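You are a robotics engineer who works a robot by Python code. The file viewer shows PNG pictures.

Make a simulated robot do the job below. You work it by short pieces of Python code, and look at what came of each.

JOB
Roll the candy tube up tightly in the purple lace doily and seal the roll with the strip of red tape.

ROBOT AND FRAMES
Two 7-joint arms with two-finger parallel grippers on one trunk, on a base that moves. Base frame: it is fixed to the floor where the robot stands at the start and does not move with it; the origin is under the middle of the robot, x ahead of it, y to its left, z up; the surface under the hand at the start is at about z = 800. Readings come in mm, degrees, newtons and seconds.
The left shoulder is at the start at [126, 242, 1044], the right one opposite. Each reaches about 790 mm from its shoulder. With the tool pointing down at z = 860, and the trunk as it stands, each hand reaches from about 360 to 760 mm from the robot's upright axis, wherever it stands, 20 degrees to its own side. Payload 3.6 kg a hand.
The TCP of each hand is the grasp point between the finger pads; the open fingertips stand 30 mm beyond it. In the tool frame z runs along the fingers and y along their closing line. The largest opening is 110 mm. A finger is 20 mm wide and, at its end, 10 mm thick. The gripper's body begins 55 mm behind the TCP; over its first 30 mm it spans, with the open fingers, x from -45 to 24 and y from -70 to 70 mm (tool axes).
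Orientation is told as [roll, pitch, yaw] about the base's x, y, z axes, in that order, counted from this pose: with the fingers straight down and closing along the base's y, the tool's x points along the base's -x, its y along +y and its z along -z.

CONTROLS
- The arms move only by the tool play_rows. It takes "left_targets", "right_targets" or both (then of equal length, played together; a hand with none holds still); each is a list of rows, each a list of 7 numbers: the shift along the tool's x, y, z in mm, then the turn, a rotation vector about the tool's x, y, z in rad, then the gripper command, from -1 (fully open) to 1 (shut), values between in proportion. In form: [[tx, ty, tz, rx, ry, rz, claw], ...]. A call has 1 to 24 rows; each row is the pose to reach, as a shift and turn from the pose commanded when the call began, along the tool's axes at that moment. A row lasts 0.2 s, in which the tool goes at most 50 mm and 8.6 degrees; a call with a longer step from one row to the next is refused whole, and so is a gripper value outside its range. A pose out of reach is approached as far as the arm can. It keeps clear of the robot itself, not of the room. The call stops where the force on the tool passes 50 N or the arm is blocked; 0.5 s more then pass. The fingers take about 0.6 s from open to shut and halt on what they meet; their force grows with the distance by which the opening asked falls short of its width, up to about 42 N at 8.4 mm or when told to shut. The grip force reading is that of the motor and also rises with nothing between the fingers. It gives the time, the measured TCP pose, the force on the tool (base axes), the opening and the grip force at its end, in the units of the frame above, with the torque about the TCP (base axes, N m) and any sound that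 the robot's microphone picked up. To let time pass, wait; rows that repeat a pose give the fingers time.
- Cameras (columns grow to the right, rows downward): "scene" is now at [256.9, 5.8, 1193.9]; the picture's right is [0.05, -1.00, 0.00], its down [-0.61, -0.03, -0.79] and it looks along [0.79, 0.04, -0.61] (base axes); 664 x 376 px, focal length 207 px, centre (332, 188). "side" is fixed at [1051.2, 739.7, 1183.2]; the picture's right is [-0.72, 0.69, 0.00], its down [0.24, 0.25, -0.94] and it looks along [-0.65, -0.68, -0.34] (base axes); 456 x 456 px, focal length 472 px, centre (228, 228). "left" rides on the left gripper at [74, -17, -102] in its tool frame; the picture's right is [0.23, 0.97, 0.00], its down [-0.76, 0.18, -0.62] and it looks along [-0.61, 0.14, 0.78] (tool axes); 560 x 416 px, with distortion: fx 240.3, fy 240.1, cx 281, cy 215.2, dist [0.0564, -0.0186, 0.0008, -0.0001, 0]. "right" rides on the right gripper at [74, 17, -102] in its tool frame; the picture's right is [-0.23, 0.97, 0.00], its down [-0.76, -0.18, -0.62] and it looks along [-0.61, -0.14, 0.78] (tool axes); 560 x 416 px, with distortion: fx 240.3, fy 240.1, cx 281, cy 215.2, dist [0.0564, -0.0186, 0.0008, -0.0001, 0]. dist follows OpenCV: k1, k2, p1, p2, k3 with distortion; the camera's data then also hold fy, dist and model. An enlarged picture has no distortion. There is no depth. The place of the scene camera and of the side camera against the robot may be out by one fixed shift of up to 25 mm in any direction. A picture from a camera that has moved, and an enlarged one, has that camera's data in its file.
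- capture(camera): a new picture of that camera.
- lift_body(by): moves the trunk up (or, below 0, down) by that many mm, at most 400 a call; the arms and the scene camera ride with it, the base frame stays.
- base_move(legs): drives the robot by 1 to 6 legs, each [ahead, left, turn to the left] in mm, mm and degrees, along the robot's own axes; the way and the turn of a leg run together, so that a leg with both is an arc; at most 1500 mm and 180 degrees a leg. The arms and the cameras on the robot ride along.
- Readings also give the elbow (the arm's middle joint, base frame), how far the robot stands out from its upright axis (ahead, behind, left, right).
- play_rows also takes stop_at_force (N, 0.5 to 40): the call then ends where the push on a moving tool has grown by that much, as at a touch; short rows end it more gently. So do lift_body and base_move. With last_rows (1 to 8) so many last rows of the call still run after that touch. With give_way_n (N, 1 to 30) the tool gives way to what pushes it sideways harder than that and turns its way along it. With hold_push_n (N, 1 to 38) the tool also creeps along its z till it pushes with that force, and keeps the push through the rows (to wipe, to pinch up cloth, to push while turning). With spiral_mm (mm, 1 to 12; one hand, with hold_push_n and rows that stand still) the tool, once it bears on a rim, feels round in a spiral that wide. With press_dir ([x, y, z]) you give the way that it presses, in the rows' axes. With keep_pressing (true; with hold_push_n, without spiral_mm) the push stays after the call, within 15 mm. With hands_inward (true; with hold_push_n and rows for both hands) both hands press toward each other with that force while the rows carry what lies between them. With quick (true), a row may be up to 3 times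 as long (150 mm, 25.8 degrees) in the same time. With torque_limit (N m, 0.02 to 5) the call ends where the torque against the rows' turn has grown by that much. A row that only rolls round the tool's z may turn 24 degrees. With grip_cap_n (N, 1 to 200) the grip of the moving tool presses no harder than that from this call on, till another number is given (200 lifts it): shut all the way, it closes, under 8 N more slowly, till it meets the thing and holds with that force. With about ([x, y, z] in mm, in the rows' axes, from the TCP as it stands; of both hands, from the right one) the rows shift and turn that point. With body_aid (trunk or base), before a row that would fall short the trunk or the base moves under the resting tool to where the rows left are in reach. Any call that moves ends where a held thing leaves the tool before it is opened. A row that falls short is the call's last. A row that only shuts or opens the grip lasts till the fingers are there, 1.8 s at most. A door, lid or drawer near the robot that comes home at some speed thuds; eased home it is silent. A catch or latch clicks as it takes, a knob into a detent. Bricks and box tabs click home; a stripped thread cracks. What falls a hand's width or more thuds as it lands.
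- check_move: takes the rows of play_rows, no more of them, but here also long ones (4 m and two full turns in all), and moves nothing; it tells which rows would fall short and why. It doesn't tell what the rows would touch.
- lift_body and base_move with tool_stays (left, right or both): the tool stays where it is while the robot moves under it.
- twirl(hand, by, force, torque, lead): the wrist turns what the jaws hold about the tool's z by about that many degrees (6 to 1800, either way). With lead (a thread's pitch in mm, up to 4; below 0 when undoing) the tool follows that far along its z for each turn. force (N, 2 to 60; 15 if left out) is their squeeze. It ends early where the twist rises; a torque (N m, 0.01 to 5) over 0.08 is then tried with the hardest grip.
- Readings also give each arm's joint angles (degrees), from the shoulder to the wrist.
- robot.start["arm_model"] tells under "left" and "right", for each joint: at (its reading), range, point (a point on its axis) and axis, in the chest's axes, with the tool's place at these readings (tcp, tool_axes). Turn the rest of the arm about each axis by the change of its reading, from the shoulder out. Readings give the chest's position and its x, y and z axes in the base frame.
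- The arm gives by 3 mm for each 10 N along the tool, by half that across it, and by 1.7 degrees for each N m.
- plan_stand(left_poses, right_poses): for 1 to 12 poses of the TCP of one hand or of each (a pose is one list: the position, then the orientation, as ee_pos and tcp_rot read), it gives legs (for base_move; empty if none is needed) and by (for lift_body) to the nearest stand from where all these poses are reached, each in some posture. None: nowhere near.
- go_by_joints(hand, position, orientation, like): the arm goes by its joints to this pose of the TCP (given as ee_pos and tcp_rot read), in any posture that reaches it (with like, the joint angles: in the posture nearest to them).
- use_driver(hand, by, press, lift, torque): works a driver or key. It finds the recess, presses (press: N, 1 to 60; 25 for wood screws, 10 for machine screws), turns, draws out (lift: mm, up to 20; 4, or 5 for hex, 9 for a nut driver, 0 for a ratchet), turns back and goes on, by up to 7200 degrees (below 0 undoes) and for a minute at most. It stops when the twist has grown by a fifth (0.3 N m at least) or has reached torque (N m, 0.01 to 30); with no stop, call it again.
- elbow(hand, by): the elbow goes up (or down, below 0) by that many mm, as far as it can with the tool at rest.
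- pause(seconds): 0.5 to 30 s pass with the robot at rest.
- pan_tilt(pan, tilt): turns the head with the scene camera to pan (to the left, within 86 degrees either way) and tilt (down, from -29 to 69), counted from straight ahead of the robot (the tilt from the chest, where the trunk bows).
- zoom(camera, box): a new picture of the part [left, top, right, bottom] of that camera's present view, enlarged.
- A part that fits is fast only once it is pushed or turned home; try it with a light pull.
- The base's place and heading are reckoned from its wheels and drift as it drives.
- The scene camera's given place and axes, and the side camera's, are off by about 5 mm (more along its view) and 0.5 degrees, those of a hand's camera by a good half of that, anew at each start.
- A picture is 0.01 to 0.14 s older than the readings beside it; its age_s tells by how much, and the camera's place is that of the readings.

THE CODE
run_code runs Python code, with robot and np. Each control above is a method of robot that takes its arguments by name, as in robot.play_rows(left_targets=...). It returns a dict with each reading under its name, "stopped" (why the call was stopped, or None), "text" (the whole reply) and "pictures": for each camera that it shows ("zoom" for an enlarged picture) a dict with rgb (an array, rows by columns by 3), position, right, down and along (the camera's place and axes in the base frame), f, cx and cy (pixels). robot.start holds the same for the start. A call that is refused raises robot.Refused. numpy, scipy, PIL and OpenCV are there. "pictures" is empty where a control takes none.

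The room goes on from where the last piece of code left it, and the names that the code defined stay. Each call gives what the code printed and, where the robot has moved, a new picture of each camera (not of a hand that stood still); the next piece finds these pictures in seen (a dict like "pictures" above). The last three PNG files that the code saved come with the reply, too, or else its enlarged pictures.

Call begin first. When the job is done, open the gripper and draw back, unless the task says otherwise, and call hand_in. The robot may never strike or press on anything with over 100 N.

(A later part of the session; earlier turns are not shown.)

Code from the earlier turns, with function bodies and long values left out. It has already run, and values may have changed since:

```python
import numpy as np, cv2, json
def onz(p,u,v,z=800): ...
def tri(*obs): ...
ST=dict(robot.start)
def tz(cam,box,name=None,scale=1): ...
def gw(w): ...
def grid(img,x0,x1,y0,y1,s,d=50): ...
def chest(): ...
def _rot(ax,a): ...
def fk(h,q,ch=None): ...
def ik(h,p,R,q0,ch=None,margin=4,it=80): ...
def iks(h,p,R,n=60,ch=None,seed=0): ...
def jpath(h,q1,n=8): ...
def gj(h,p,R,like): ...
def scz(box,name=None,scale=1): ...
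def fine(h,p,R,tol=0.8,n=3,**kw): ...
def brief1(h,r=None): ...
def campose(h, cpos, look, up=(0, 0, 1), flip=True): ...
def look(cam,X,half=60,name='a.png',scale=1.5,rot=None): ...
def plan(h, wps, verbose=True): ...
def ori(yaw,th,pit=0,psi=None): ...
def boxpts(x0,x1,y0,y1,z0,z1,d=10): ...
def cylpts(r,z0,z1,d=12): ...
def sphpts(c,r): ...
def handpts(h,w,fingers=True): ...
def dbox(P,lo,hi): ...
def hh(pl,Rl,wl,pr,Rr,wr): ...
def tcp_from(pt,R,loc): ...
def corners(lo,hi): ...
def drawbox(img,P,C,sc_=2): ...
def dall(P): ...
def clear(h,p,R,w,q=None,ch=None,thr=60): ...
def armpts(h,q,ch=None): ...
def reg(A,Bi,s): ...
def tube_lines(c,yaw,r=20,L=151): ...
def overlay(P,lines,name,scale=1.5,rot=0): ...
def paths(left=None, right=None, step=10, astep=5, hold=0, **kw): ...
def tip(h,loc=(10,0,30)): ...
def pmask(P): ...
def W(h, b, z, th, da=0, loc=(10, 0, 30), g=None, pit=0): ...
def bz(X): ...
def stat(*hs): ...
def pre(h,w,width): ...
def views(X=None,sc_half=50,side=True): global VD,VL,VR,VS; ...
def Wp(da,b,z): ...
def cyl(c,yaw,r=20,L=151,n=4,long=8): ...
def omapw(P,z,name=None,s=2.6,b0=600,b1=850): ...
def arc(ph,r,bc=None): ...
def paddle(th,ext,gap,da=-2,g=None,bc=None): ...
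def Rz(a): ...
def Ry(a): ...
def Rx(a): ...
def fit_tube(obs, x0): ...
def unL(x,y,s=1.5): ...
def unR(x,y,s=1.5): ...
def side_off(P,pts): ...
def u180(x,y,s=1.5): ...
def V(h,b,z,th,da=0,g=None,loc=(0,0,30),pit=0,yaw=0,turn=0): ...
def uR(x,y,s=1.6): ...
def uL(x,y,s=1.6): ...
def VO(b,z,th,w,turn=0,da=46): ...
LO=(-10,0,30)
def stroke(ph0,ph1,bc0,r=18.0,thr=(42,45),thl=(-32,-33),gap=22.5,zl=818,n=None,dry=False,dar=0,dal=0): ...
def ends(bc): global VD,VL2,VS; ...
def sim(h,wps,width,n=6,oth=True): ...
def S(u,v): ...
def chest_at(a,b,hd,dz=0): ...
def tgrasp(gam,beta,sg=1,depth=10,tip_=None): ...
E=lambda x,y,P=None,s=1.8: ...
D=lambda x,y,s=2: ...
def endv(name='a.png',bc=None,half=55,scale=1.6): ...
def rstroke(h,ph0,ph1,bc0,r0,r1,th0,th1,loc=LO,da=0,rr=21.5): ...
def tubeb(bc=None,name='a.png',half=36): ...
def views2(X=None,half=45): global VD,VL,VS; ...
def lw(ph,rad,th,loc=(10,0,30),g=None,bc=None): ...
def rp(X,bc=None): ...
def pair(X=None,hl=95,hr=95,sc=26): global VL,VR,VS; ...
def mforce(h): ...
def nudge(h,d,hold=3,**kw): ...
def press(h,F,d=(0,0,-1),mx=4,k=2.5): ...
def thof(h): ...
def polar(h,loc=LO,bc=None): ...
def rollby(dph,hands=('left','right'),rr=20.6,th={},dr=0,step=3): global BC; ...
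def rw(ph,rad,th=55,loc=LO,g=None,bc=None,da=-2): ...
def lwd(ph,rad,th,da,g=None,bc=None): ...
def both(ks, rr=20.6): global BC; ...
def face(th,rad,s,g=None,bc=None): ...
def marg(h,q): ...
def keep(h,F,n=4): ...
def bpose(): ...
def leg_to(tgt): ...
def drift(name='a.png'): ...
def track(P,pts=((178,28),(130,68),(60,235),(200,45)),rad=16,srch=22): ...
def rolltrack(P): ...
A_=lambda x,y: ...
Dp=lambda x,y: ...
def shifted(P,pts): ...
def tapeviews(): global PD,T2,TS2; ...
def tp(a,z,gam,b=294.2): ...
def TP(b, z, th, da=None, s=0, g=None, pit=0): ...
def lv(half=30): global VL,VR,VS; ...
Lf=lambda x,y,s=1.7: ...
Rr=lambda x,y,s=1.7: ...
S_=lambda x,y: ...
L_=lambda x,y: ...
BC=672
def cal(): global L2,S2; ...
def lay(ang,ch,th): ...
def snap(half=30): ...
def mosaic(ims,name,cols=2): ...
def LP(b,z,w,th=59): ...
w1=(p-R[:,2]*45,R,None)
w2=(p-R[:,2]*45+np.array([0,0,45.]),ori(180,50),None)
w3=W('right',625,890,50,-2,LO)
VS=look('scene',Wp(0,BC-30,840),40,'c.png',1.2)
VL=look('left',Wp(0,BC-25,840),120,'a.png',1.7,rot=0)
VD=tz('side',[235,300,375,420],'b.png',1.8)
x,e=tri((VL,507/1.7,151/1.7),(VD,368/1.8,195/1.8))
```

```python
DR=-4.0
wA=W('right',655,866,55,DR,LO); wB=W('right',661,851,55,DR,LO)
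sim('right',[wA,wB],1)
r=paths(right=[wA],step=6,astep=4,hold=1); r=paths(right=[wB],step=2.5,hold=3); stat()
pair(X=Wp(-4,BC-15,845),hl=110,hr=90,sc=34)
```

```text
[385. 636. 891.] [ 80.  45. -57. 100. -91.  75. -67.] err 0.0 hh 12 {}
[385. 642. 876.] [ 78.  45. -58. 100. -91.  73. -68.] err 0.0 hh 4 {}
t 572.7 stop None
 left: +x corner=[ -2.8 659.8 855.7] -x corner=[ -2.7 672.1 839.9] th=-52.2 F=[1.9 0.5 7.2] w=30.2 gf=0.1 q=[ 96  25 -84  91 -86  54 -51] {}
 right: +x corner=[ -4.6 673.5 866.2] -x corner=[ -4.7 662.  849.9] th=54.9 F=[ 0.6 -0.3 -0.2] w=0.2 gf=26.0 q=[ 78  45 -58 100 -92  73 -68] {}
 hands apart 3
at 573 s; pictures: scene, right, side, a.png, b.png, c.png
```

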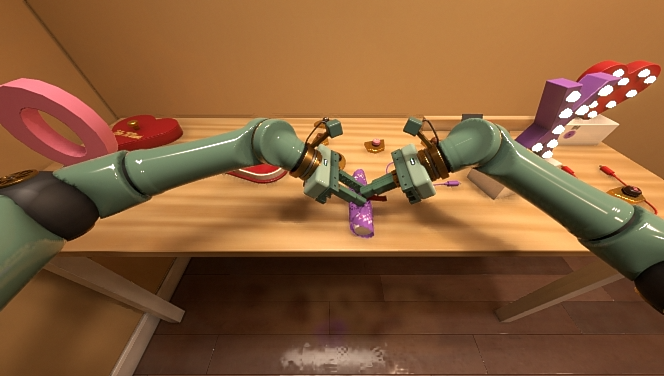

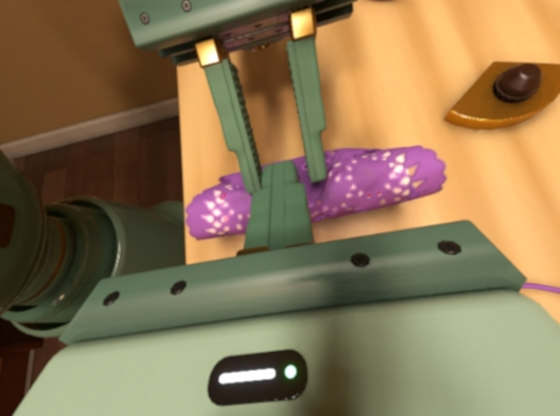

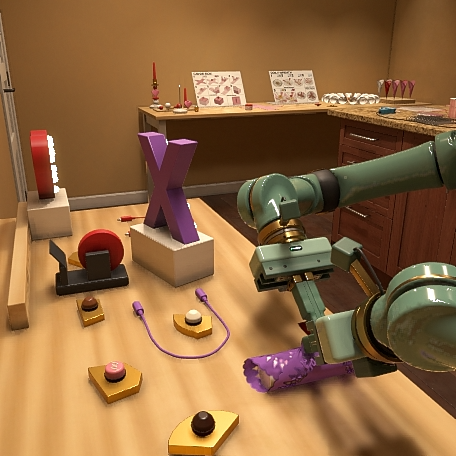

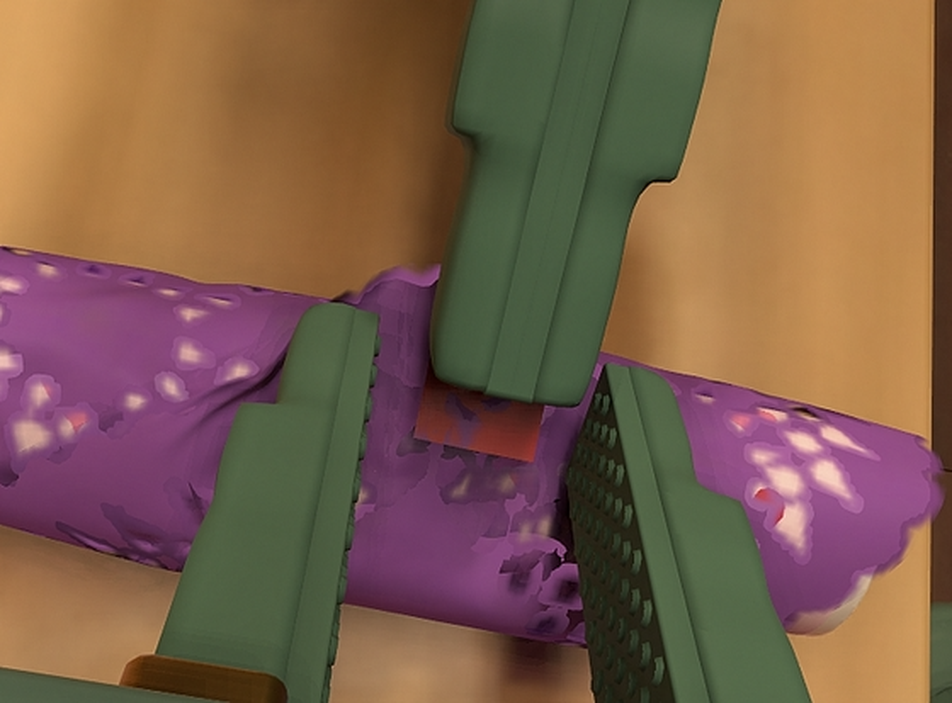

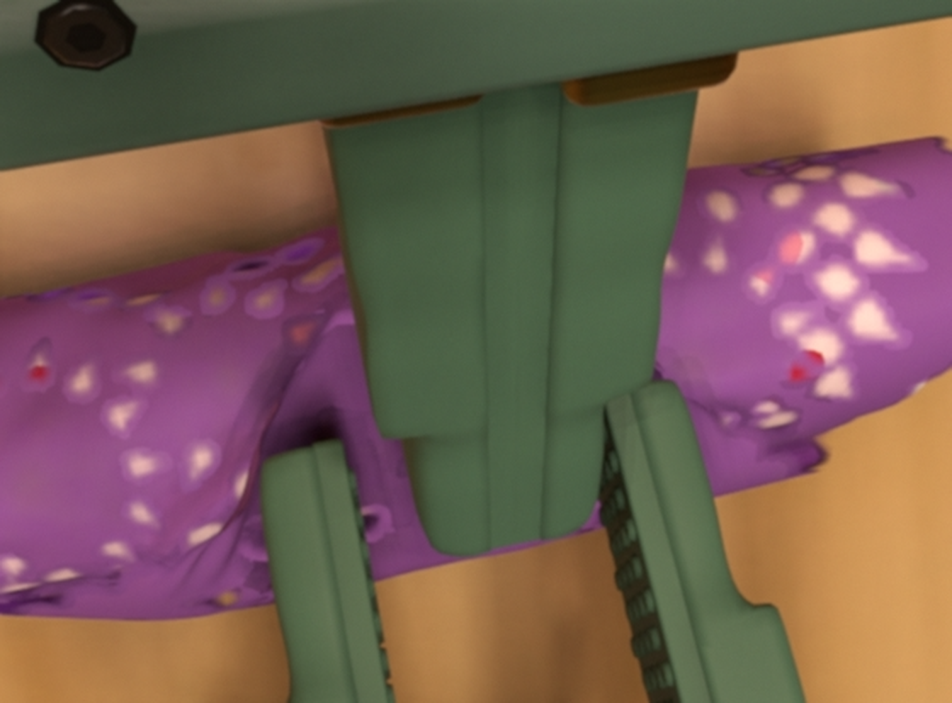

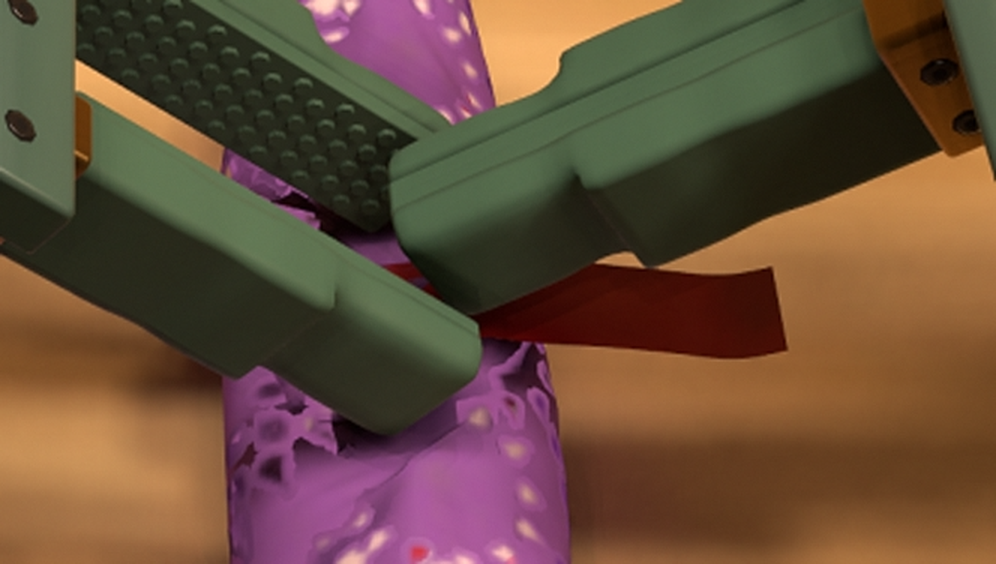

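```python
DR=-2.7
r=paths(right=[W('right',662,849.5,55,DR,LO)],step=1.5,hold=2)
r=paths(right=[rw(163,23,55,da=DR)],step=1.5,hold=3); print(polar('right'),mforce('right'),mforce('left'))
ph=np.radians(163); d=np.array([0,np.sin(ph),np.cos(ph)])
press('right',5,d=d,mx=6)
stat(); print(polar('right'),polar('left'))
pair(X=Wp(-4,BC-15,840),hl=110,hr=90,sc=34)
```

```text
(np.float64(-3.2399327966481297), np.float64(163.41832691538707), np.float64(22.642839917928537)) [ 0.5 -0.5  0.8] [0.6 1.6 7.3]
  press 1.2 [ -3.3 664.7 841.5] [-0.4 -0.9  1.4]
  press 2.4 [ -3.2 665.3 841.5] [ 1.  -1.3  2.4]
  press 3.3 [ -3.1 665.4 841.1] [ 0.3 -1.2  3.2]
  press 3.9 [ -3.1 665.4 841.1] [ 0.4 -1.8  3.9]
  press 4.3 [ -3.4 664.9 840.1] [ 0.1 -1.   5.7]
t 580.0 stop None
 left: +x corner=[ -2.8 659.8 855.7] -x corner=[ -2.7 672.1 839.9] th=-52.1 F=[0.3 1.2 7.9] w=30.8 gf=0.1 q=[ 96  25 -84  91 -86  54 -51] {}
 right: +x corner=[ -3.4 676.2 856.6] -x corner=[ -3.4 664.9 840.1] th=55.4 F=[-0.  -0.4  4.9] w=0.2 gf=25.7 q=[ 77  44 -58  99 -92  72 -68] {}
 hands apart 5
(np.float64(-3.4194362971005416), np.float64(159.76931026297945), np.float64(20.6044830441496)) (np.float64(-2.74633544497629), np.float64(180.31799514498718), np.float64(19.081009298990598))
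at 580 s; pictures: scene, right, side, a.png, b.png, c.png
```

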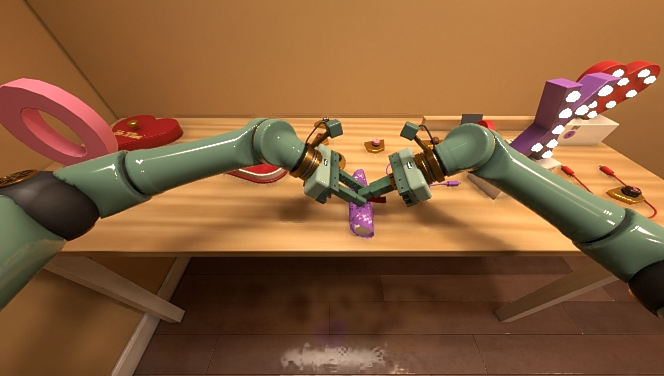

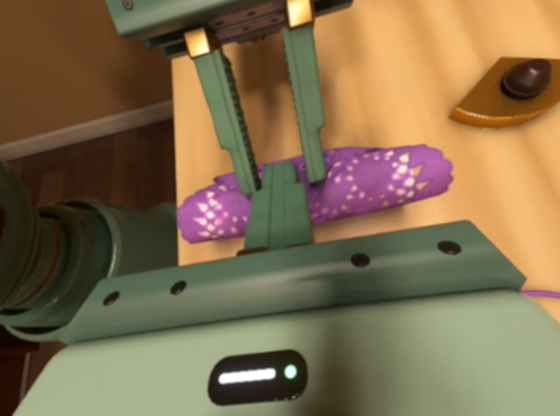

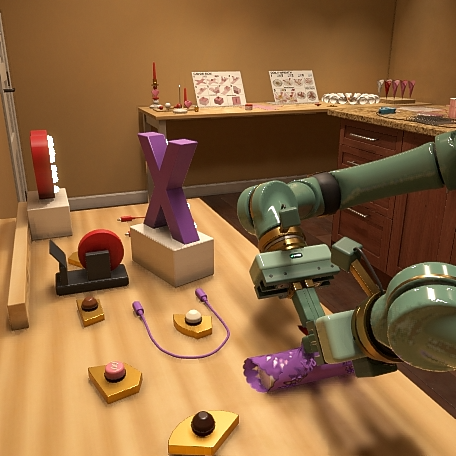

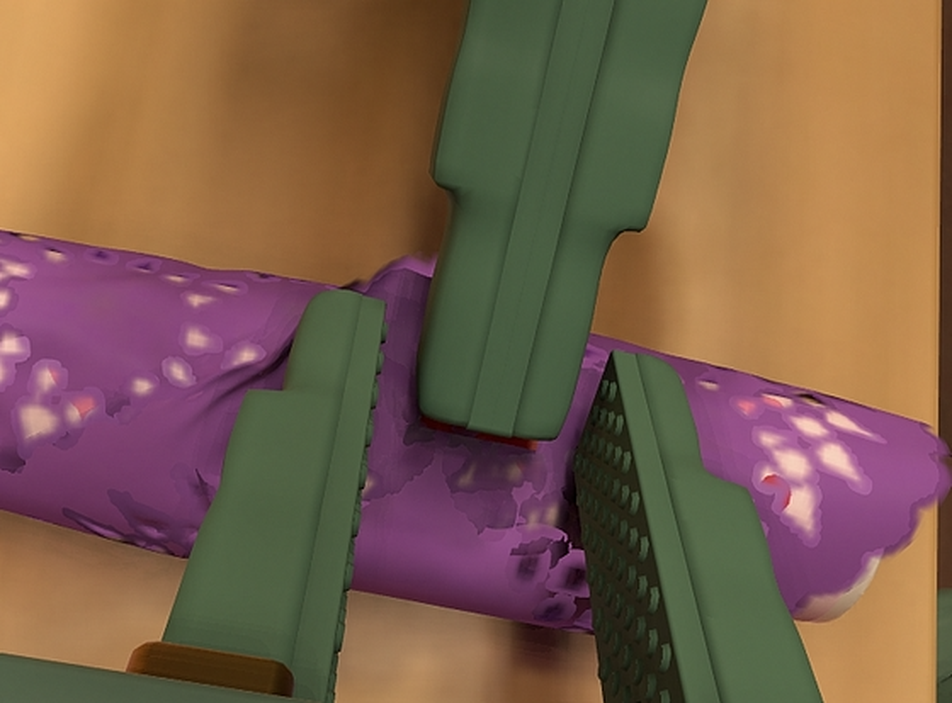

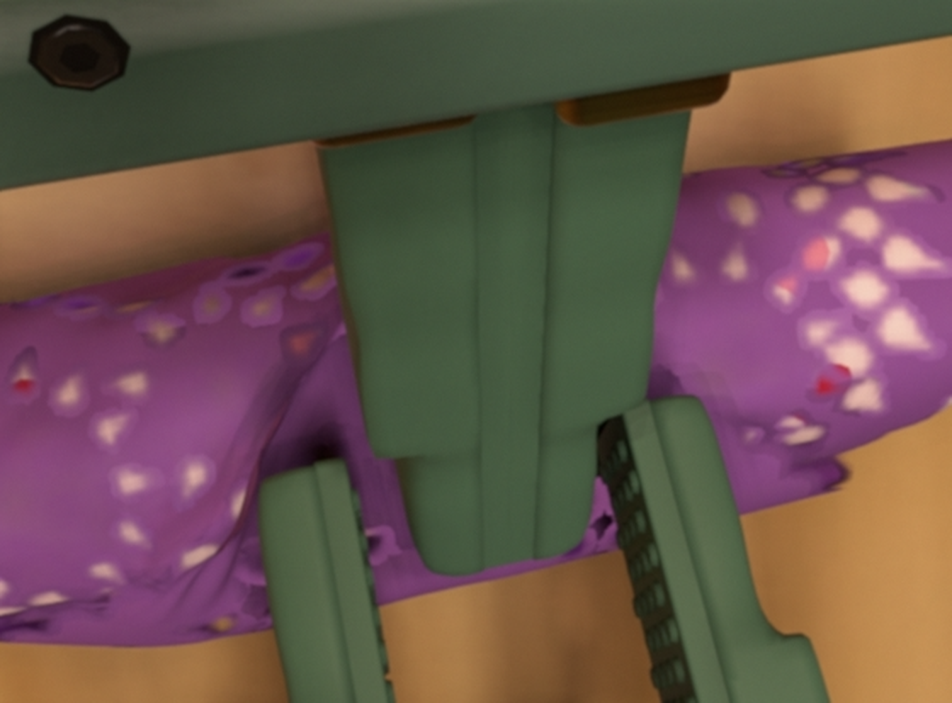

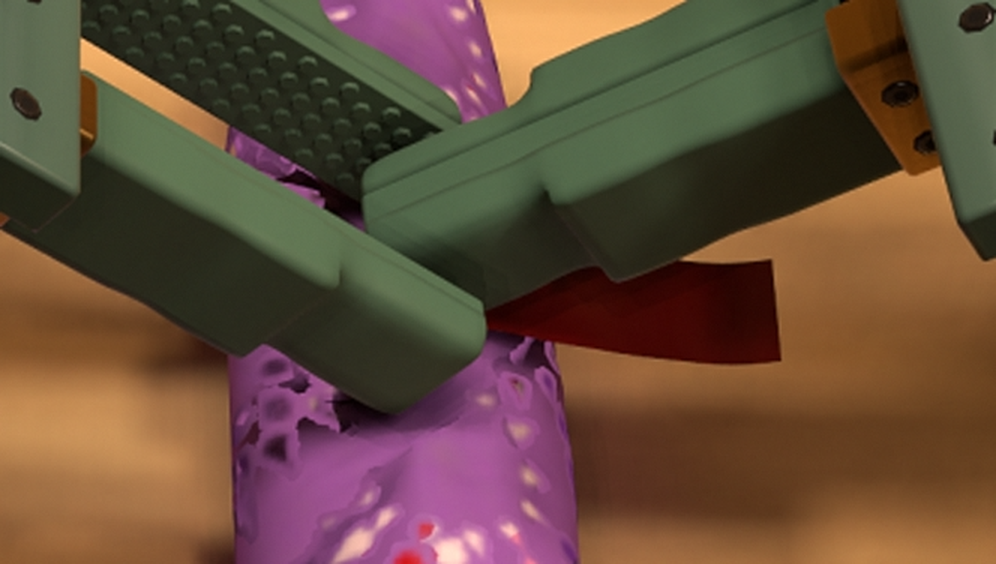

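```python
r=paths(right=[rw(159,21.3,55,da=DR)],step=1.5,hold=3); print(np.round(polar('right'),1),mforce('right'),mforce('left'))
for ph in (150,141,132):
    r=paths(right=[rw(ph+4,21.0,55,da=DR),rw(ph,21.0,55,da=DR)],step=1.2,hold=3); print(np.round(polar('right'),1),mforce('right'),np.round(polar('left'),1),mforce('left'))
stat()
pair(X=Wp(-4,BC-15,835),hl=110,hr=90,sc=34)
```

```text
[ -3.1 159.2  20.8] [-1.5 -0.7  4.3] [1.4 1.4 6.8]
[ -2.3 157.2  21.5] [-1.7  2.2  6.3] [ -3.3 171.6  19.1] [ 2.1 -1.5  7. ]
[ -4.1 148.1  21.5] [-1.1  3.9 12. ] [ -3.7 169.   19.8] [ 2.  -5.   6.4]
[ -2.1 130.   25.7] [-2.6 -2.5 15.7] [ -4.  173.   16.7] [-0.3 -1.4  5.7]
t 586.3 stop None
 left: +x corner=[ -4.1 657.7 853.2] -x corner=[ -4.  670.  837.4] th=-52.2 F=[ 0.1 -1.5  4.2] w=30.6 gf=0.1 q=[ 96  25 -84  91 -86  54 -52] {}
 right: +x corner=[ -2.1 663.8 853.7] -x corner=[ -2.1 652.3 837.3] th=55.0 F=[-3.5 -1.8 15.2] w=0.2 gf=25.9 q=[ 76  46 -58  99 -91  73 -71] {}
 hands apart 3
at 586 s; pictures: scene, right, side, a.png, b.png, c.png
```

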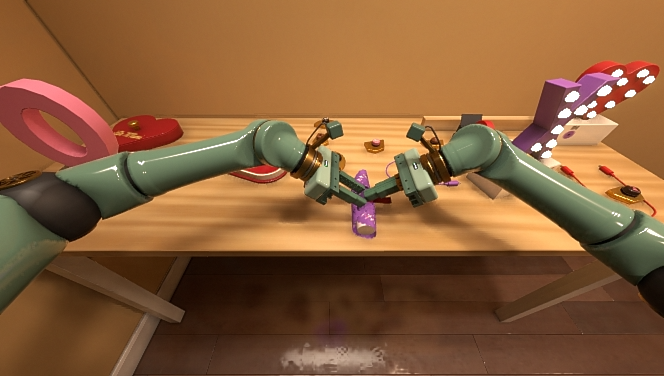

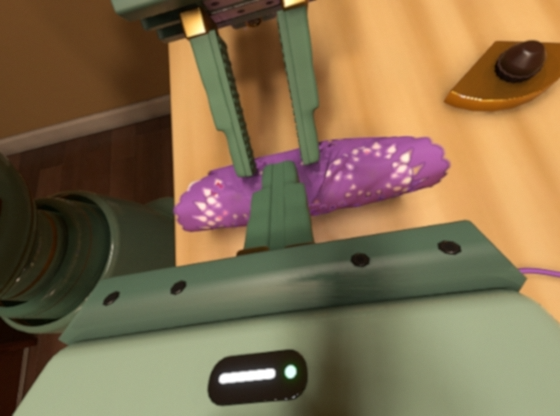

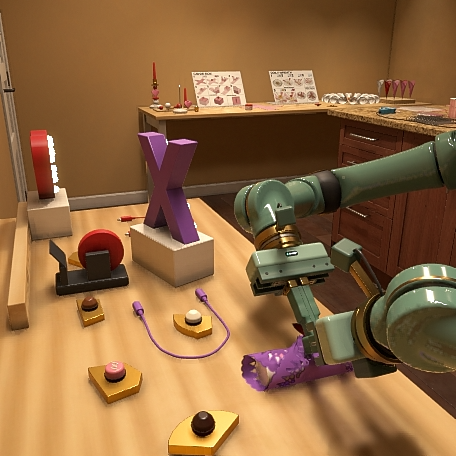

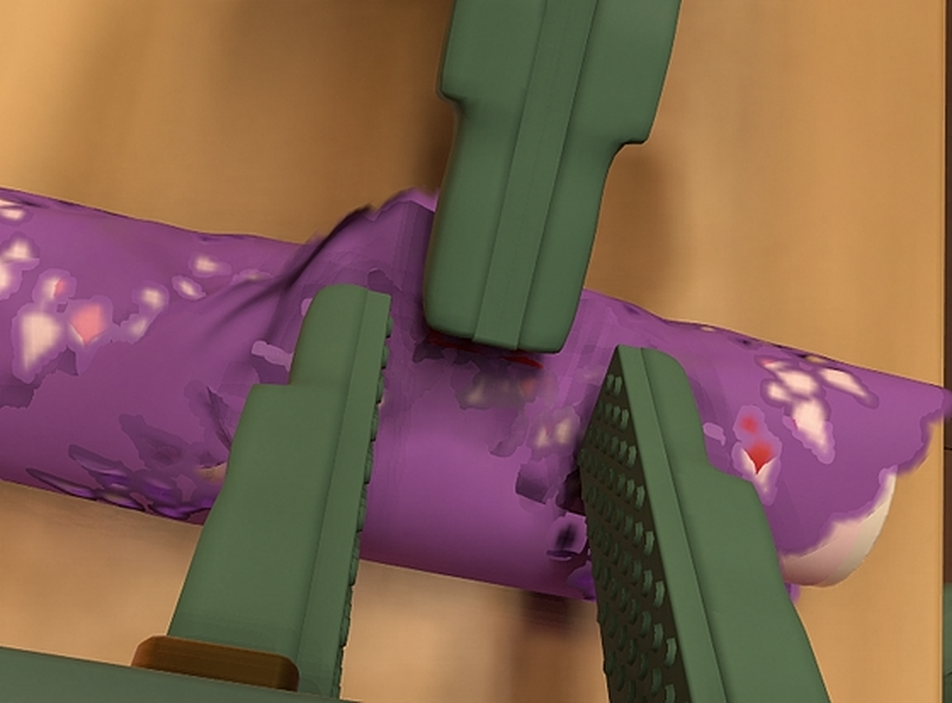

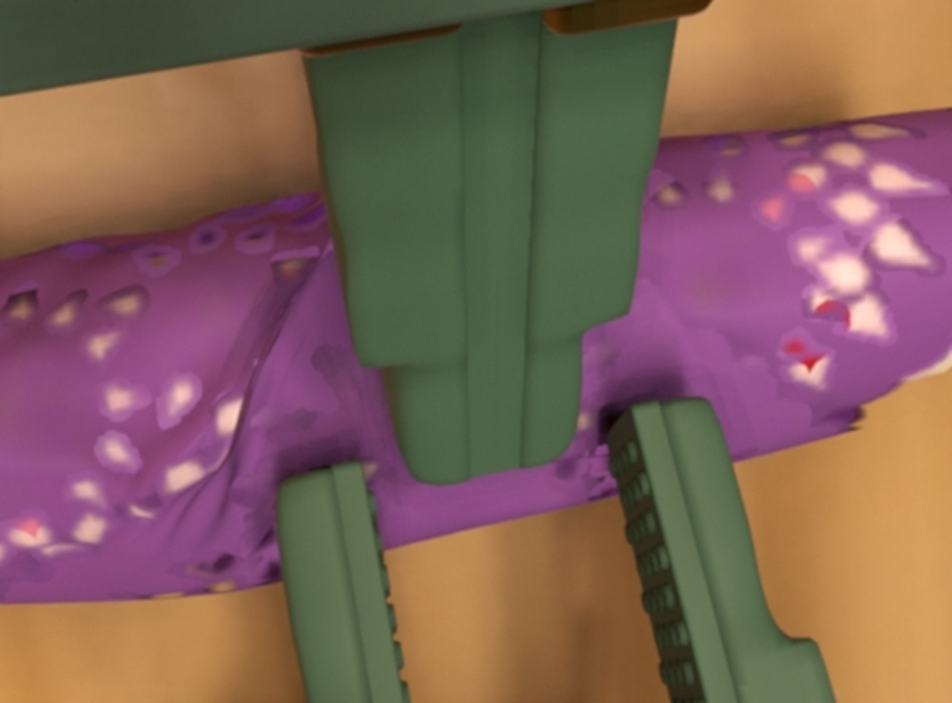

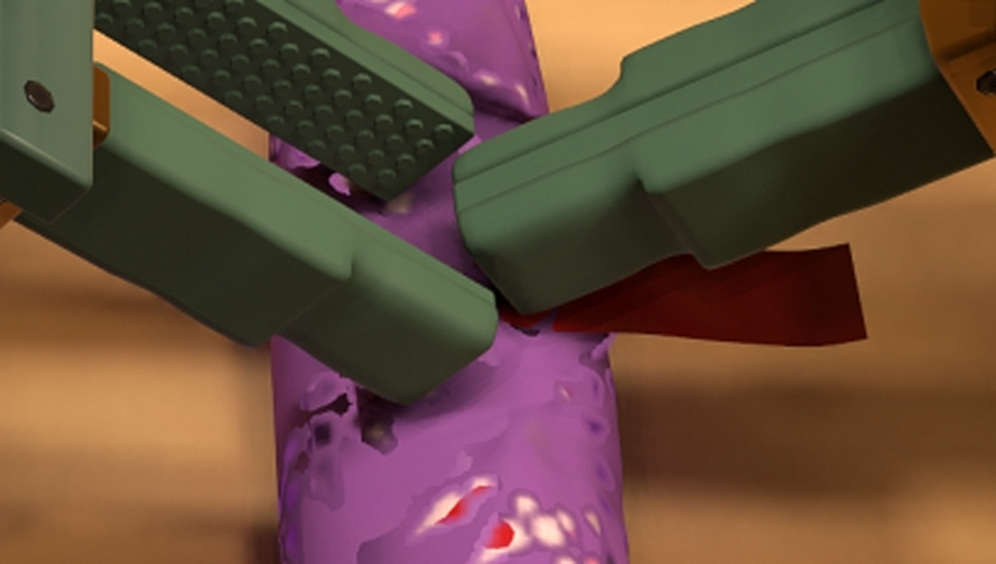

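```python
for i in range(3):
    nudge('right',[0,0,1.0]); print(bz(tip('right',LO)).round(1),mforce('right'),bz(tip('left',LO)).round(1),mforce('left'))
    if mforce('right')[2]<8: break
P=tubeb(665,'a.png')
VD=tz('side',[235,300,375,420],'b.png',1.8)
VS=look('scene',Wp(-4,640,835),34,'c.png',1.5)
```

```text
[ -2.3 652.8 837.5] [-2.4 -1.8 14.2] [ -4.2 671.1 837.2] [ 0.5 -1.   7.9]
[ -2.7 652.9 837. ] [-3.9 -1.9 12.4] [ -4.2 671.5 837. ] [ 0.8 -0.9  7.4]
[ -2.8 653.5 837.2] [-4.1 -1.7 10.2] [ -4.8 671.6 836.7] [0.5 0.2 7.5]
at 589 s; pictures: scene, side, a.png, b.png, c.png
```

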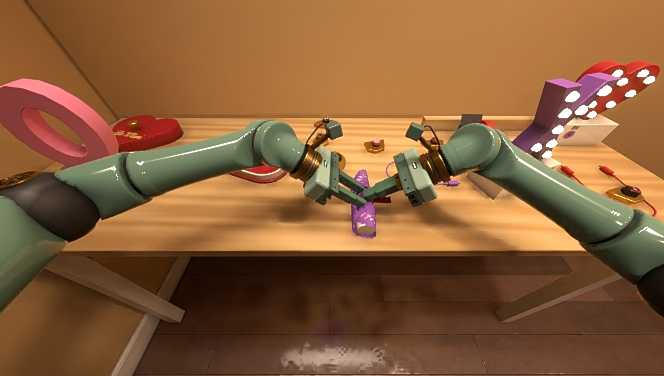

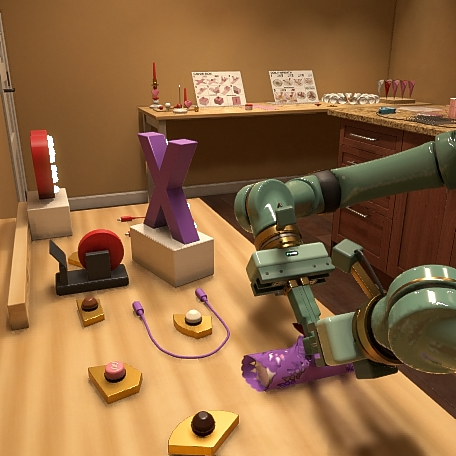

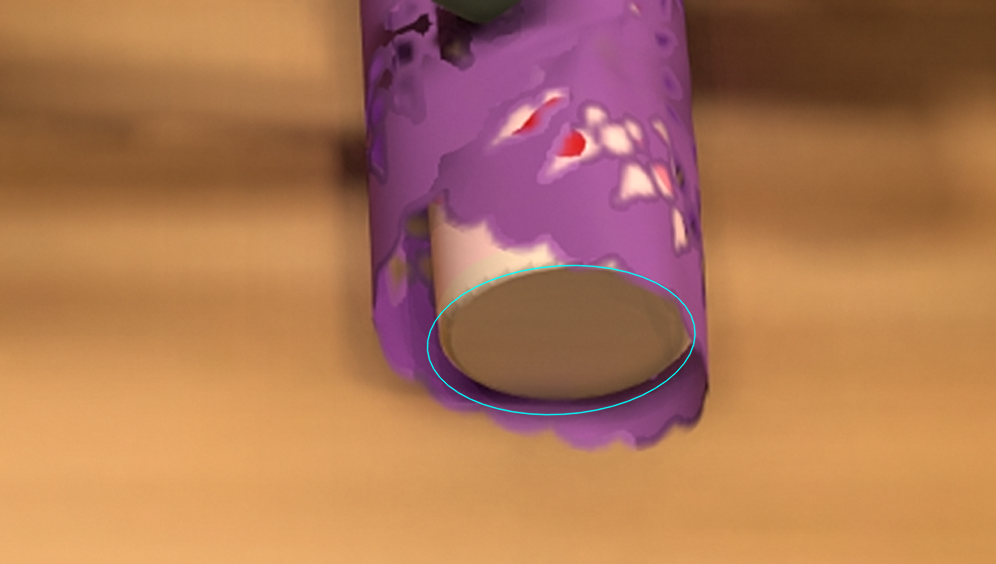

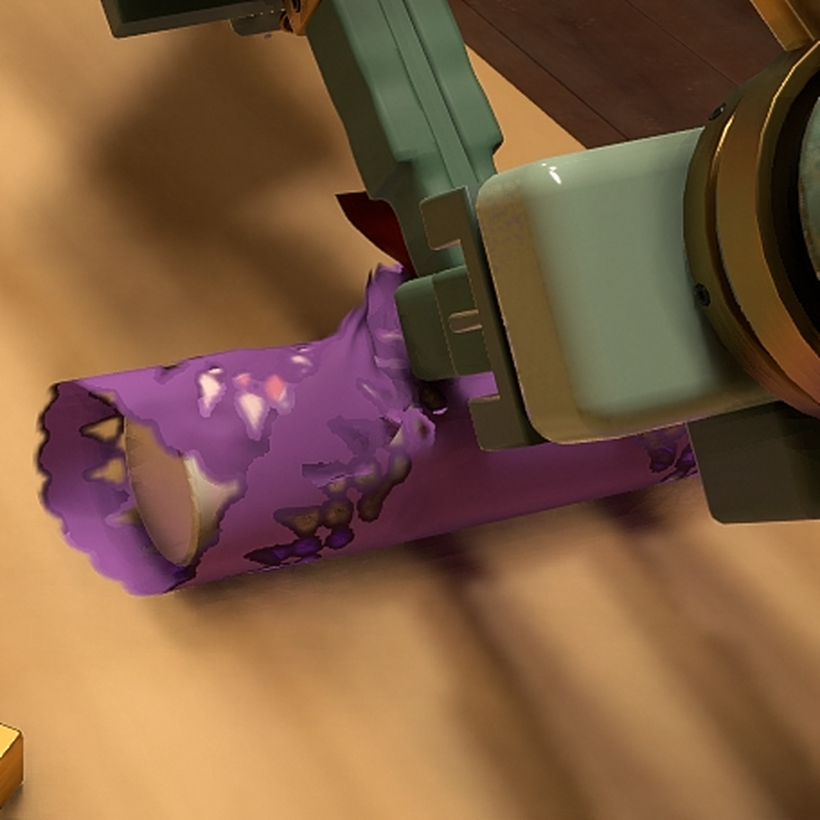

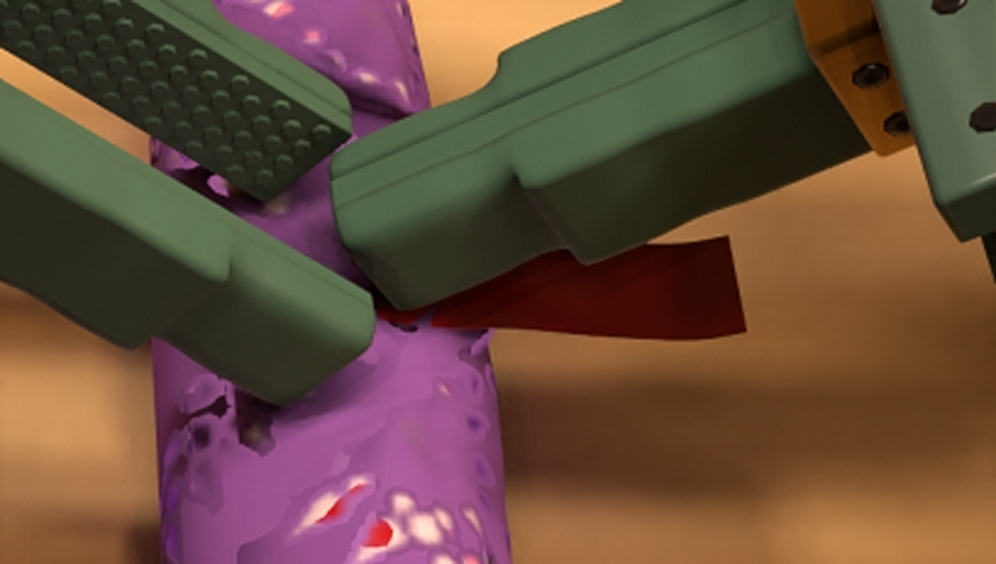

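```python
BC=664.5
nudge('right',[-0.8,0,1.2]); print(np.round(polar('right'),1),mforce('right'),np.round(polar('left'),1),mforce('left'))
rollby(14,step=2)
rollby(14,step=2)
stat()
pair(X=Wp(-4,BC-15,835),hl=110,hr=90,sc=34)
```

```text
[ -2.7 150.   20.6] [-1.7 -1.3  6.9] [ -4.5 203.6  17.5] [-1.1  0.4  7.2]
left [ -4.  217.4  17.8] [-0.5  1.6  5.6]
right [ -3.1 162.8  20.4] [-1.6 -0.   8. ]
BC 669.5335295627516
left [ -3.7 239.7  15.6] [0.  1.8 1.6]
right [ -2.2 175.4  19. ] [-0.2 -0.6  6.2]
BC 674.5670591255032
t 594.2 stop None
 left: +x corner=[ -3.7 675.8 844.5] -x corner=[ -3.7 688.  828.7] th=-52.1 F=[0.4 1.8 0.8] w=30.5 gf=0.8 q=[ 95  28 -84  92 -86  53 -53] {}
 right: +x corner=[ -2.  684.6 856.1] -x corner=[ -2.2 673.1 839.8] th=54.6 F=[-1.2 -0.1  5.6] w=0.2 gf=25.7 q=[ 78  43 -59  99 -93  72 -66] {}
 hands apart 4
at 594 s; pictures: scene, right, left, side, a.png, b.png, c.png
```

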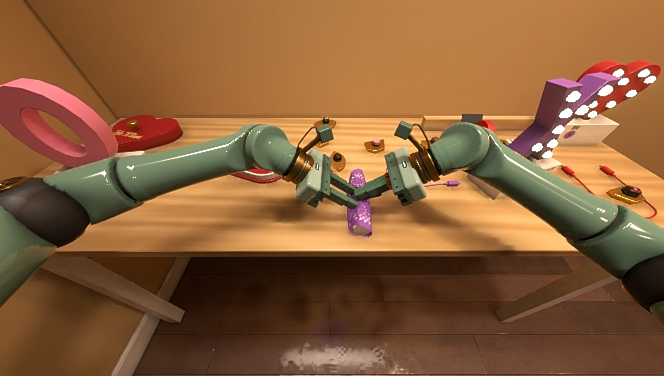

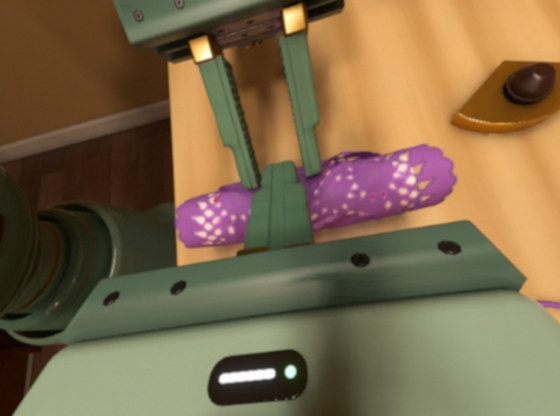

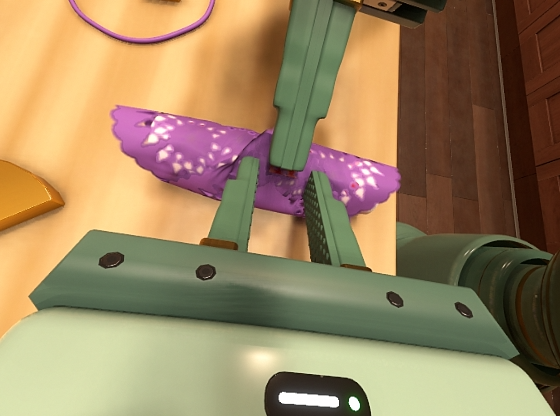

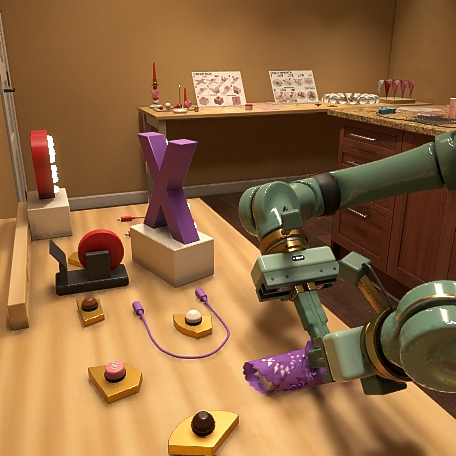

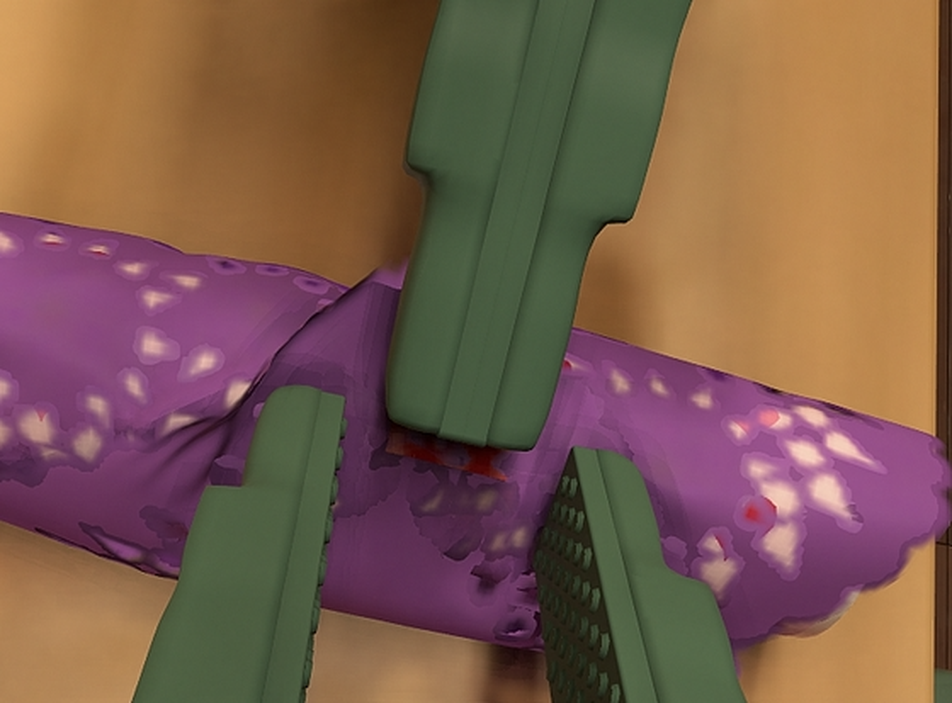

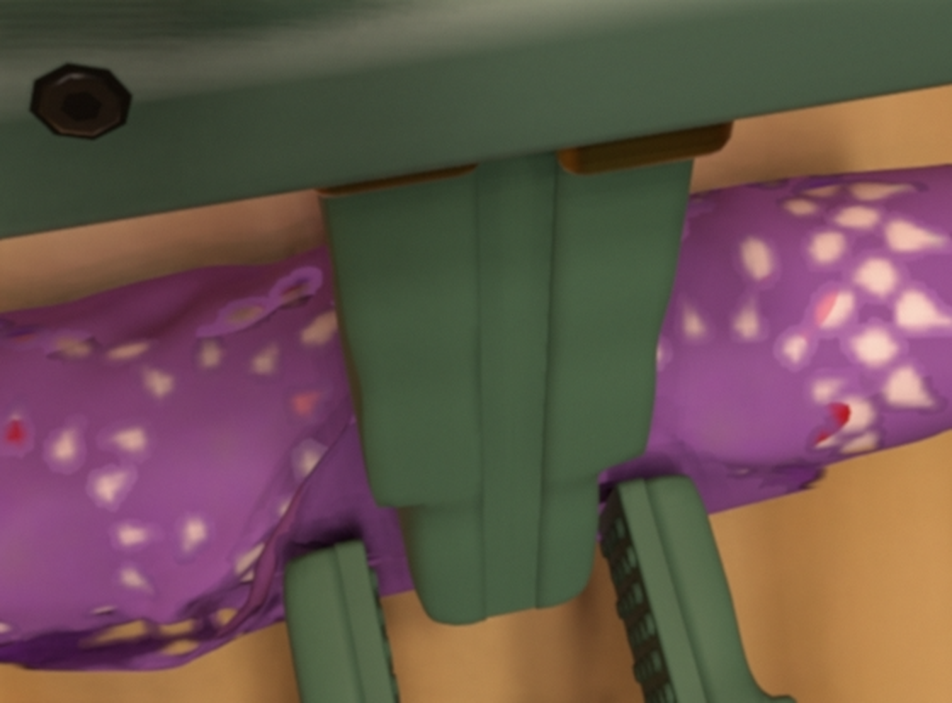

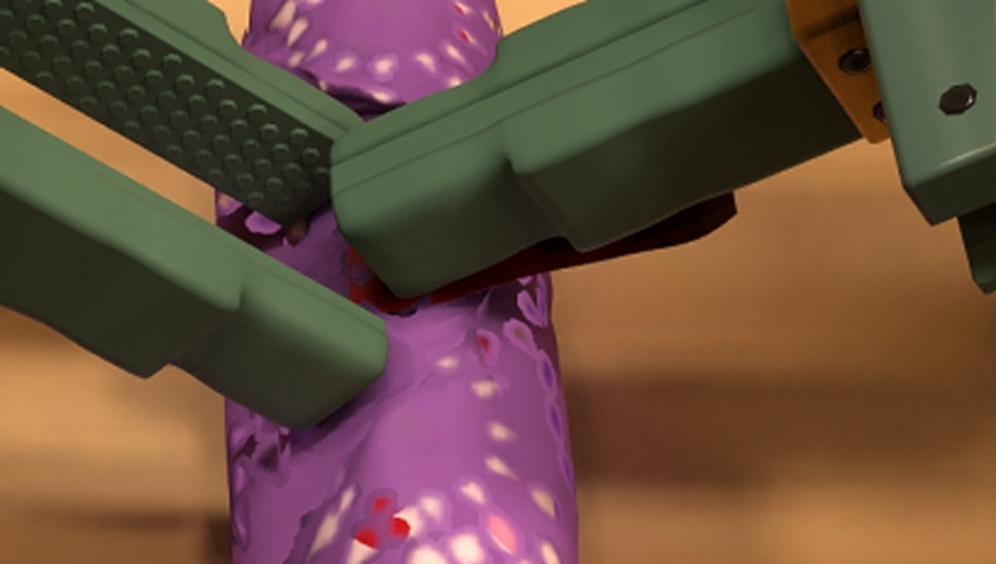

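```python
keep('right',6.5); print(np.round(polar('right'),1),mforce('right'),np.round(polar('left'),1),mforce('left'))
r=paths(left=[W('left',694,834,-52,-3.2,LO)],step=2,hold=2); print(mforce('right'),mforce('left'))
P=tubeb(671.5,'a.png')
VD=tz('side',[235,300,375,420],'b.png',1.8)
VL=look('left',Wp(-4,BC-5,835),130,'c.png',1.7,rot=0)
stat()
```

```text
[ -2.2 175.4  19. ] [-0.7 -0.3  6.1] [ -3.8 239.1  15.5] [0.3 1.7 0.8]
[-0.2  0.1  6.7] [0.2 0.  0.2]
t 596.7 stop None
 left: +x corner=[ -2.3 680.4 851. ] -x corner=[ -2.2 692.8 835.3] th=-51.7 F=[-0.5  0.2  0.5] w=30.5 gf=0.1 q=[ 96  28 -83  93 -85  55 -54] {}
 right: +x corner=[ -2.  684.9 856.1] -x corner=[ -2.2 673.4 839.7] th=54.8 F=[0.1 0.1 6.9] w=0.2 gf=26.1 q=[ 78  43 -59  99 -93  72 -66] {}
 hands apart 5
at 597 s; pictures: scene, left, side, a.png, b.png, c.png
```

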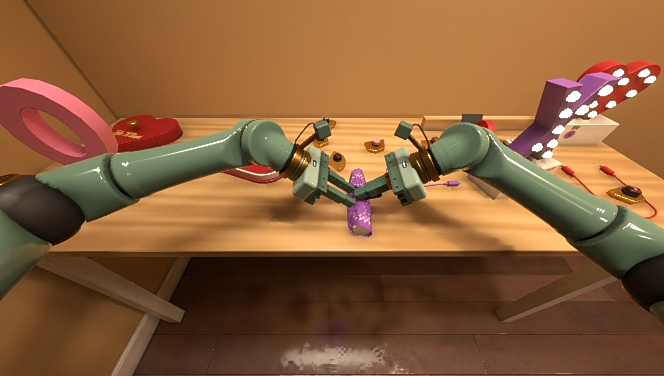

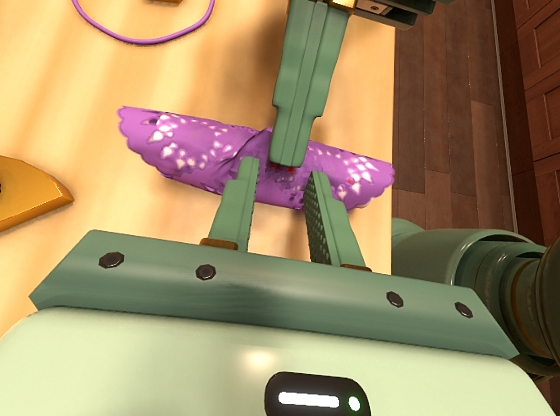

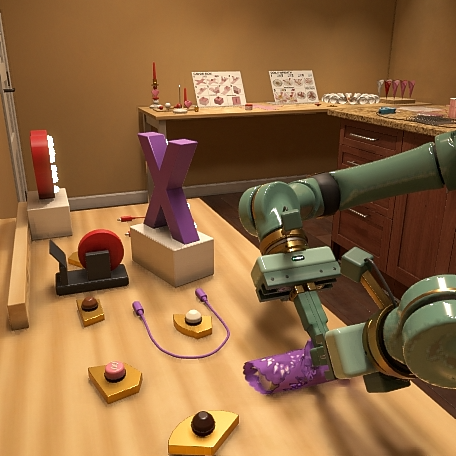

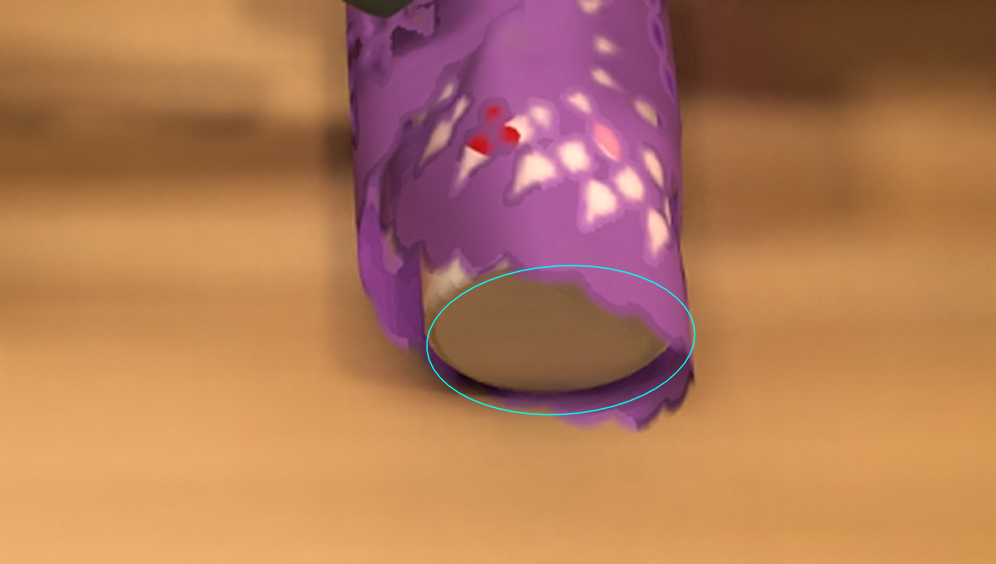

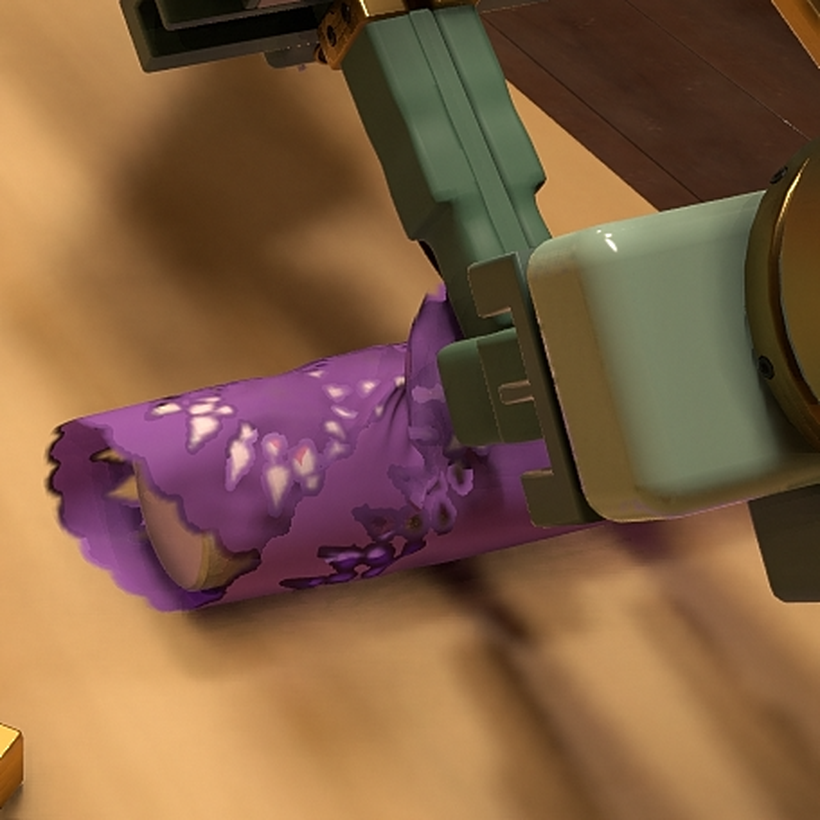

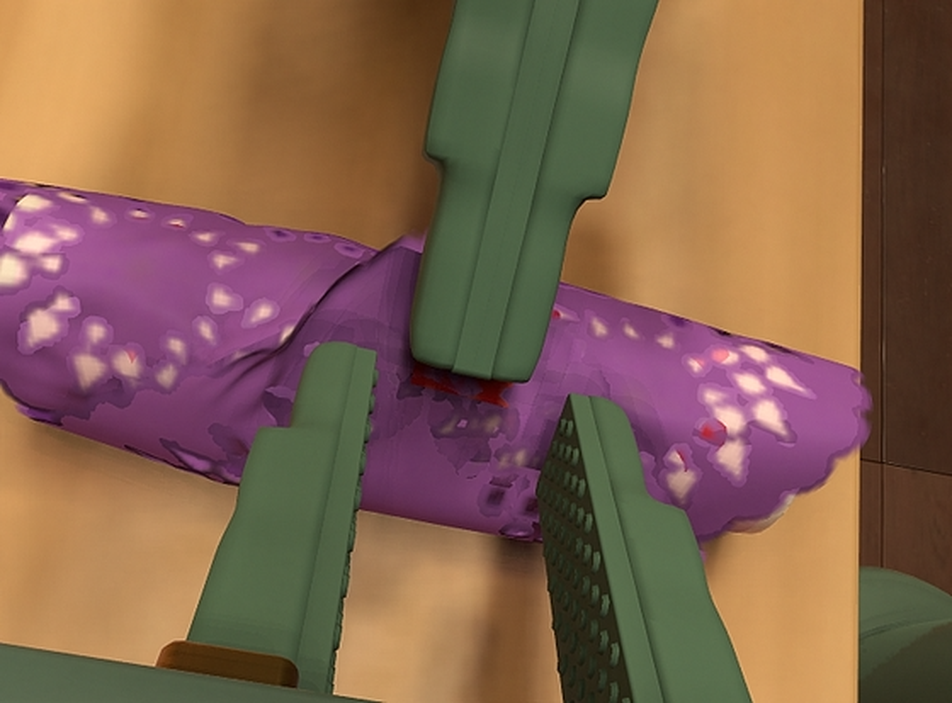

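```python
BC=672.7; DA=-2.0
wl=[lw(225,26.5,-52,LO,gw(33)),lw(210,26.5,-52,LO,gw(33)),lw(197,26,-52,LO,gw(33)),lw(186,25,-52,LO,gw(33))]
sim('left',wl+[lw(184,19.5,-52,LO)],33)
r=paths(left=wl,step=2.5,hold=3); print(np.round(polar('right'),1),mforce('right'),np.round(polar('left'),1),mforce('left'),ST['left_grip_width'])
pair(X=Wp(-3,BC-8,838),hl=110,hr=100,sc=30)
```

```text
[388. 709. 866.] [ 96.  28. -83.  93. -85.  55. -53.] err 0.0 hh 6 {}
[388. 703. 870.] [ 97.  27. -83.  92. -86.  55. -52.] err 0.0 hh 6 {}
[388. 698. 872.] [ 97.  26. -83.  92. -86.  55. -52.] err 0.0 hh 6 {}
[388. 693. 872.] [ 97.  26. -83.  92. -86.  54. -51.] err 0.0 hh 4 {}
[388. 692. 867.] [ 97.  25. -84.  91. -86.  54. -51.] err 0.0 hh 5 {}
[ -2.2 182.   18.9] [ 0.  -0.1  6.7] [ -2.8 189.7  24.4] [ 0.   0.2 -0.1] 33.2
at 599 s; pictures: scene, left, side, a.png, b.png, c.png
```

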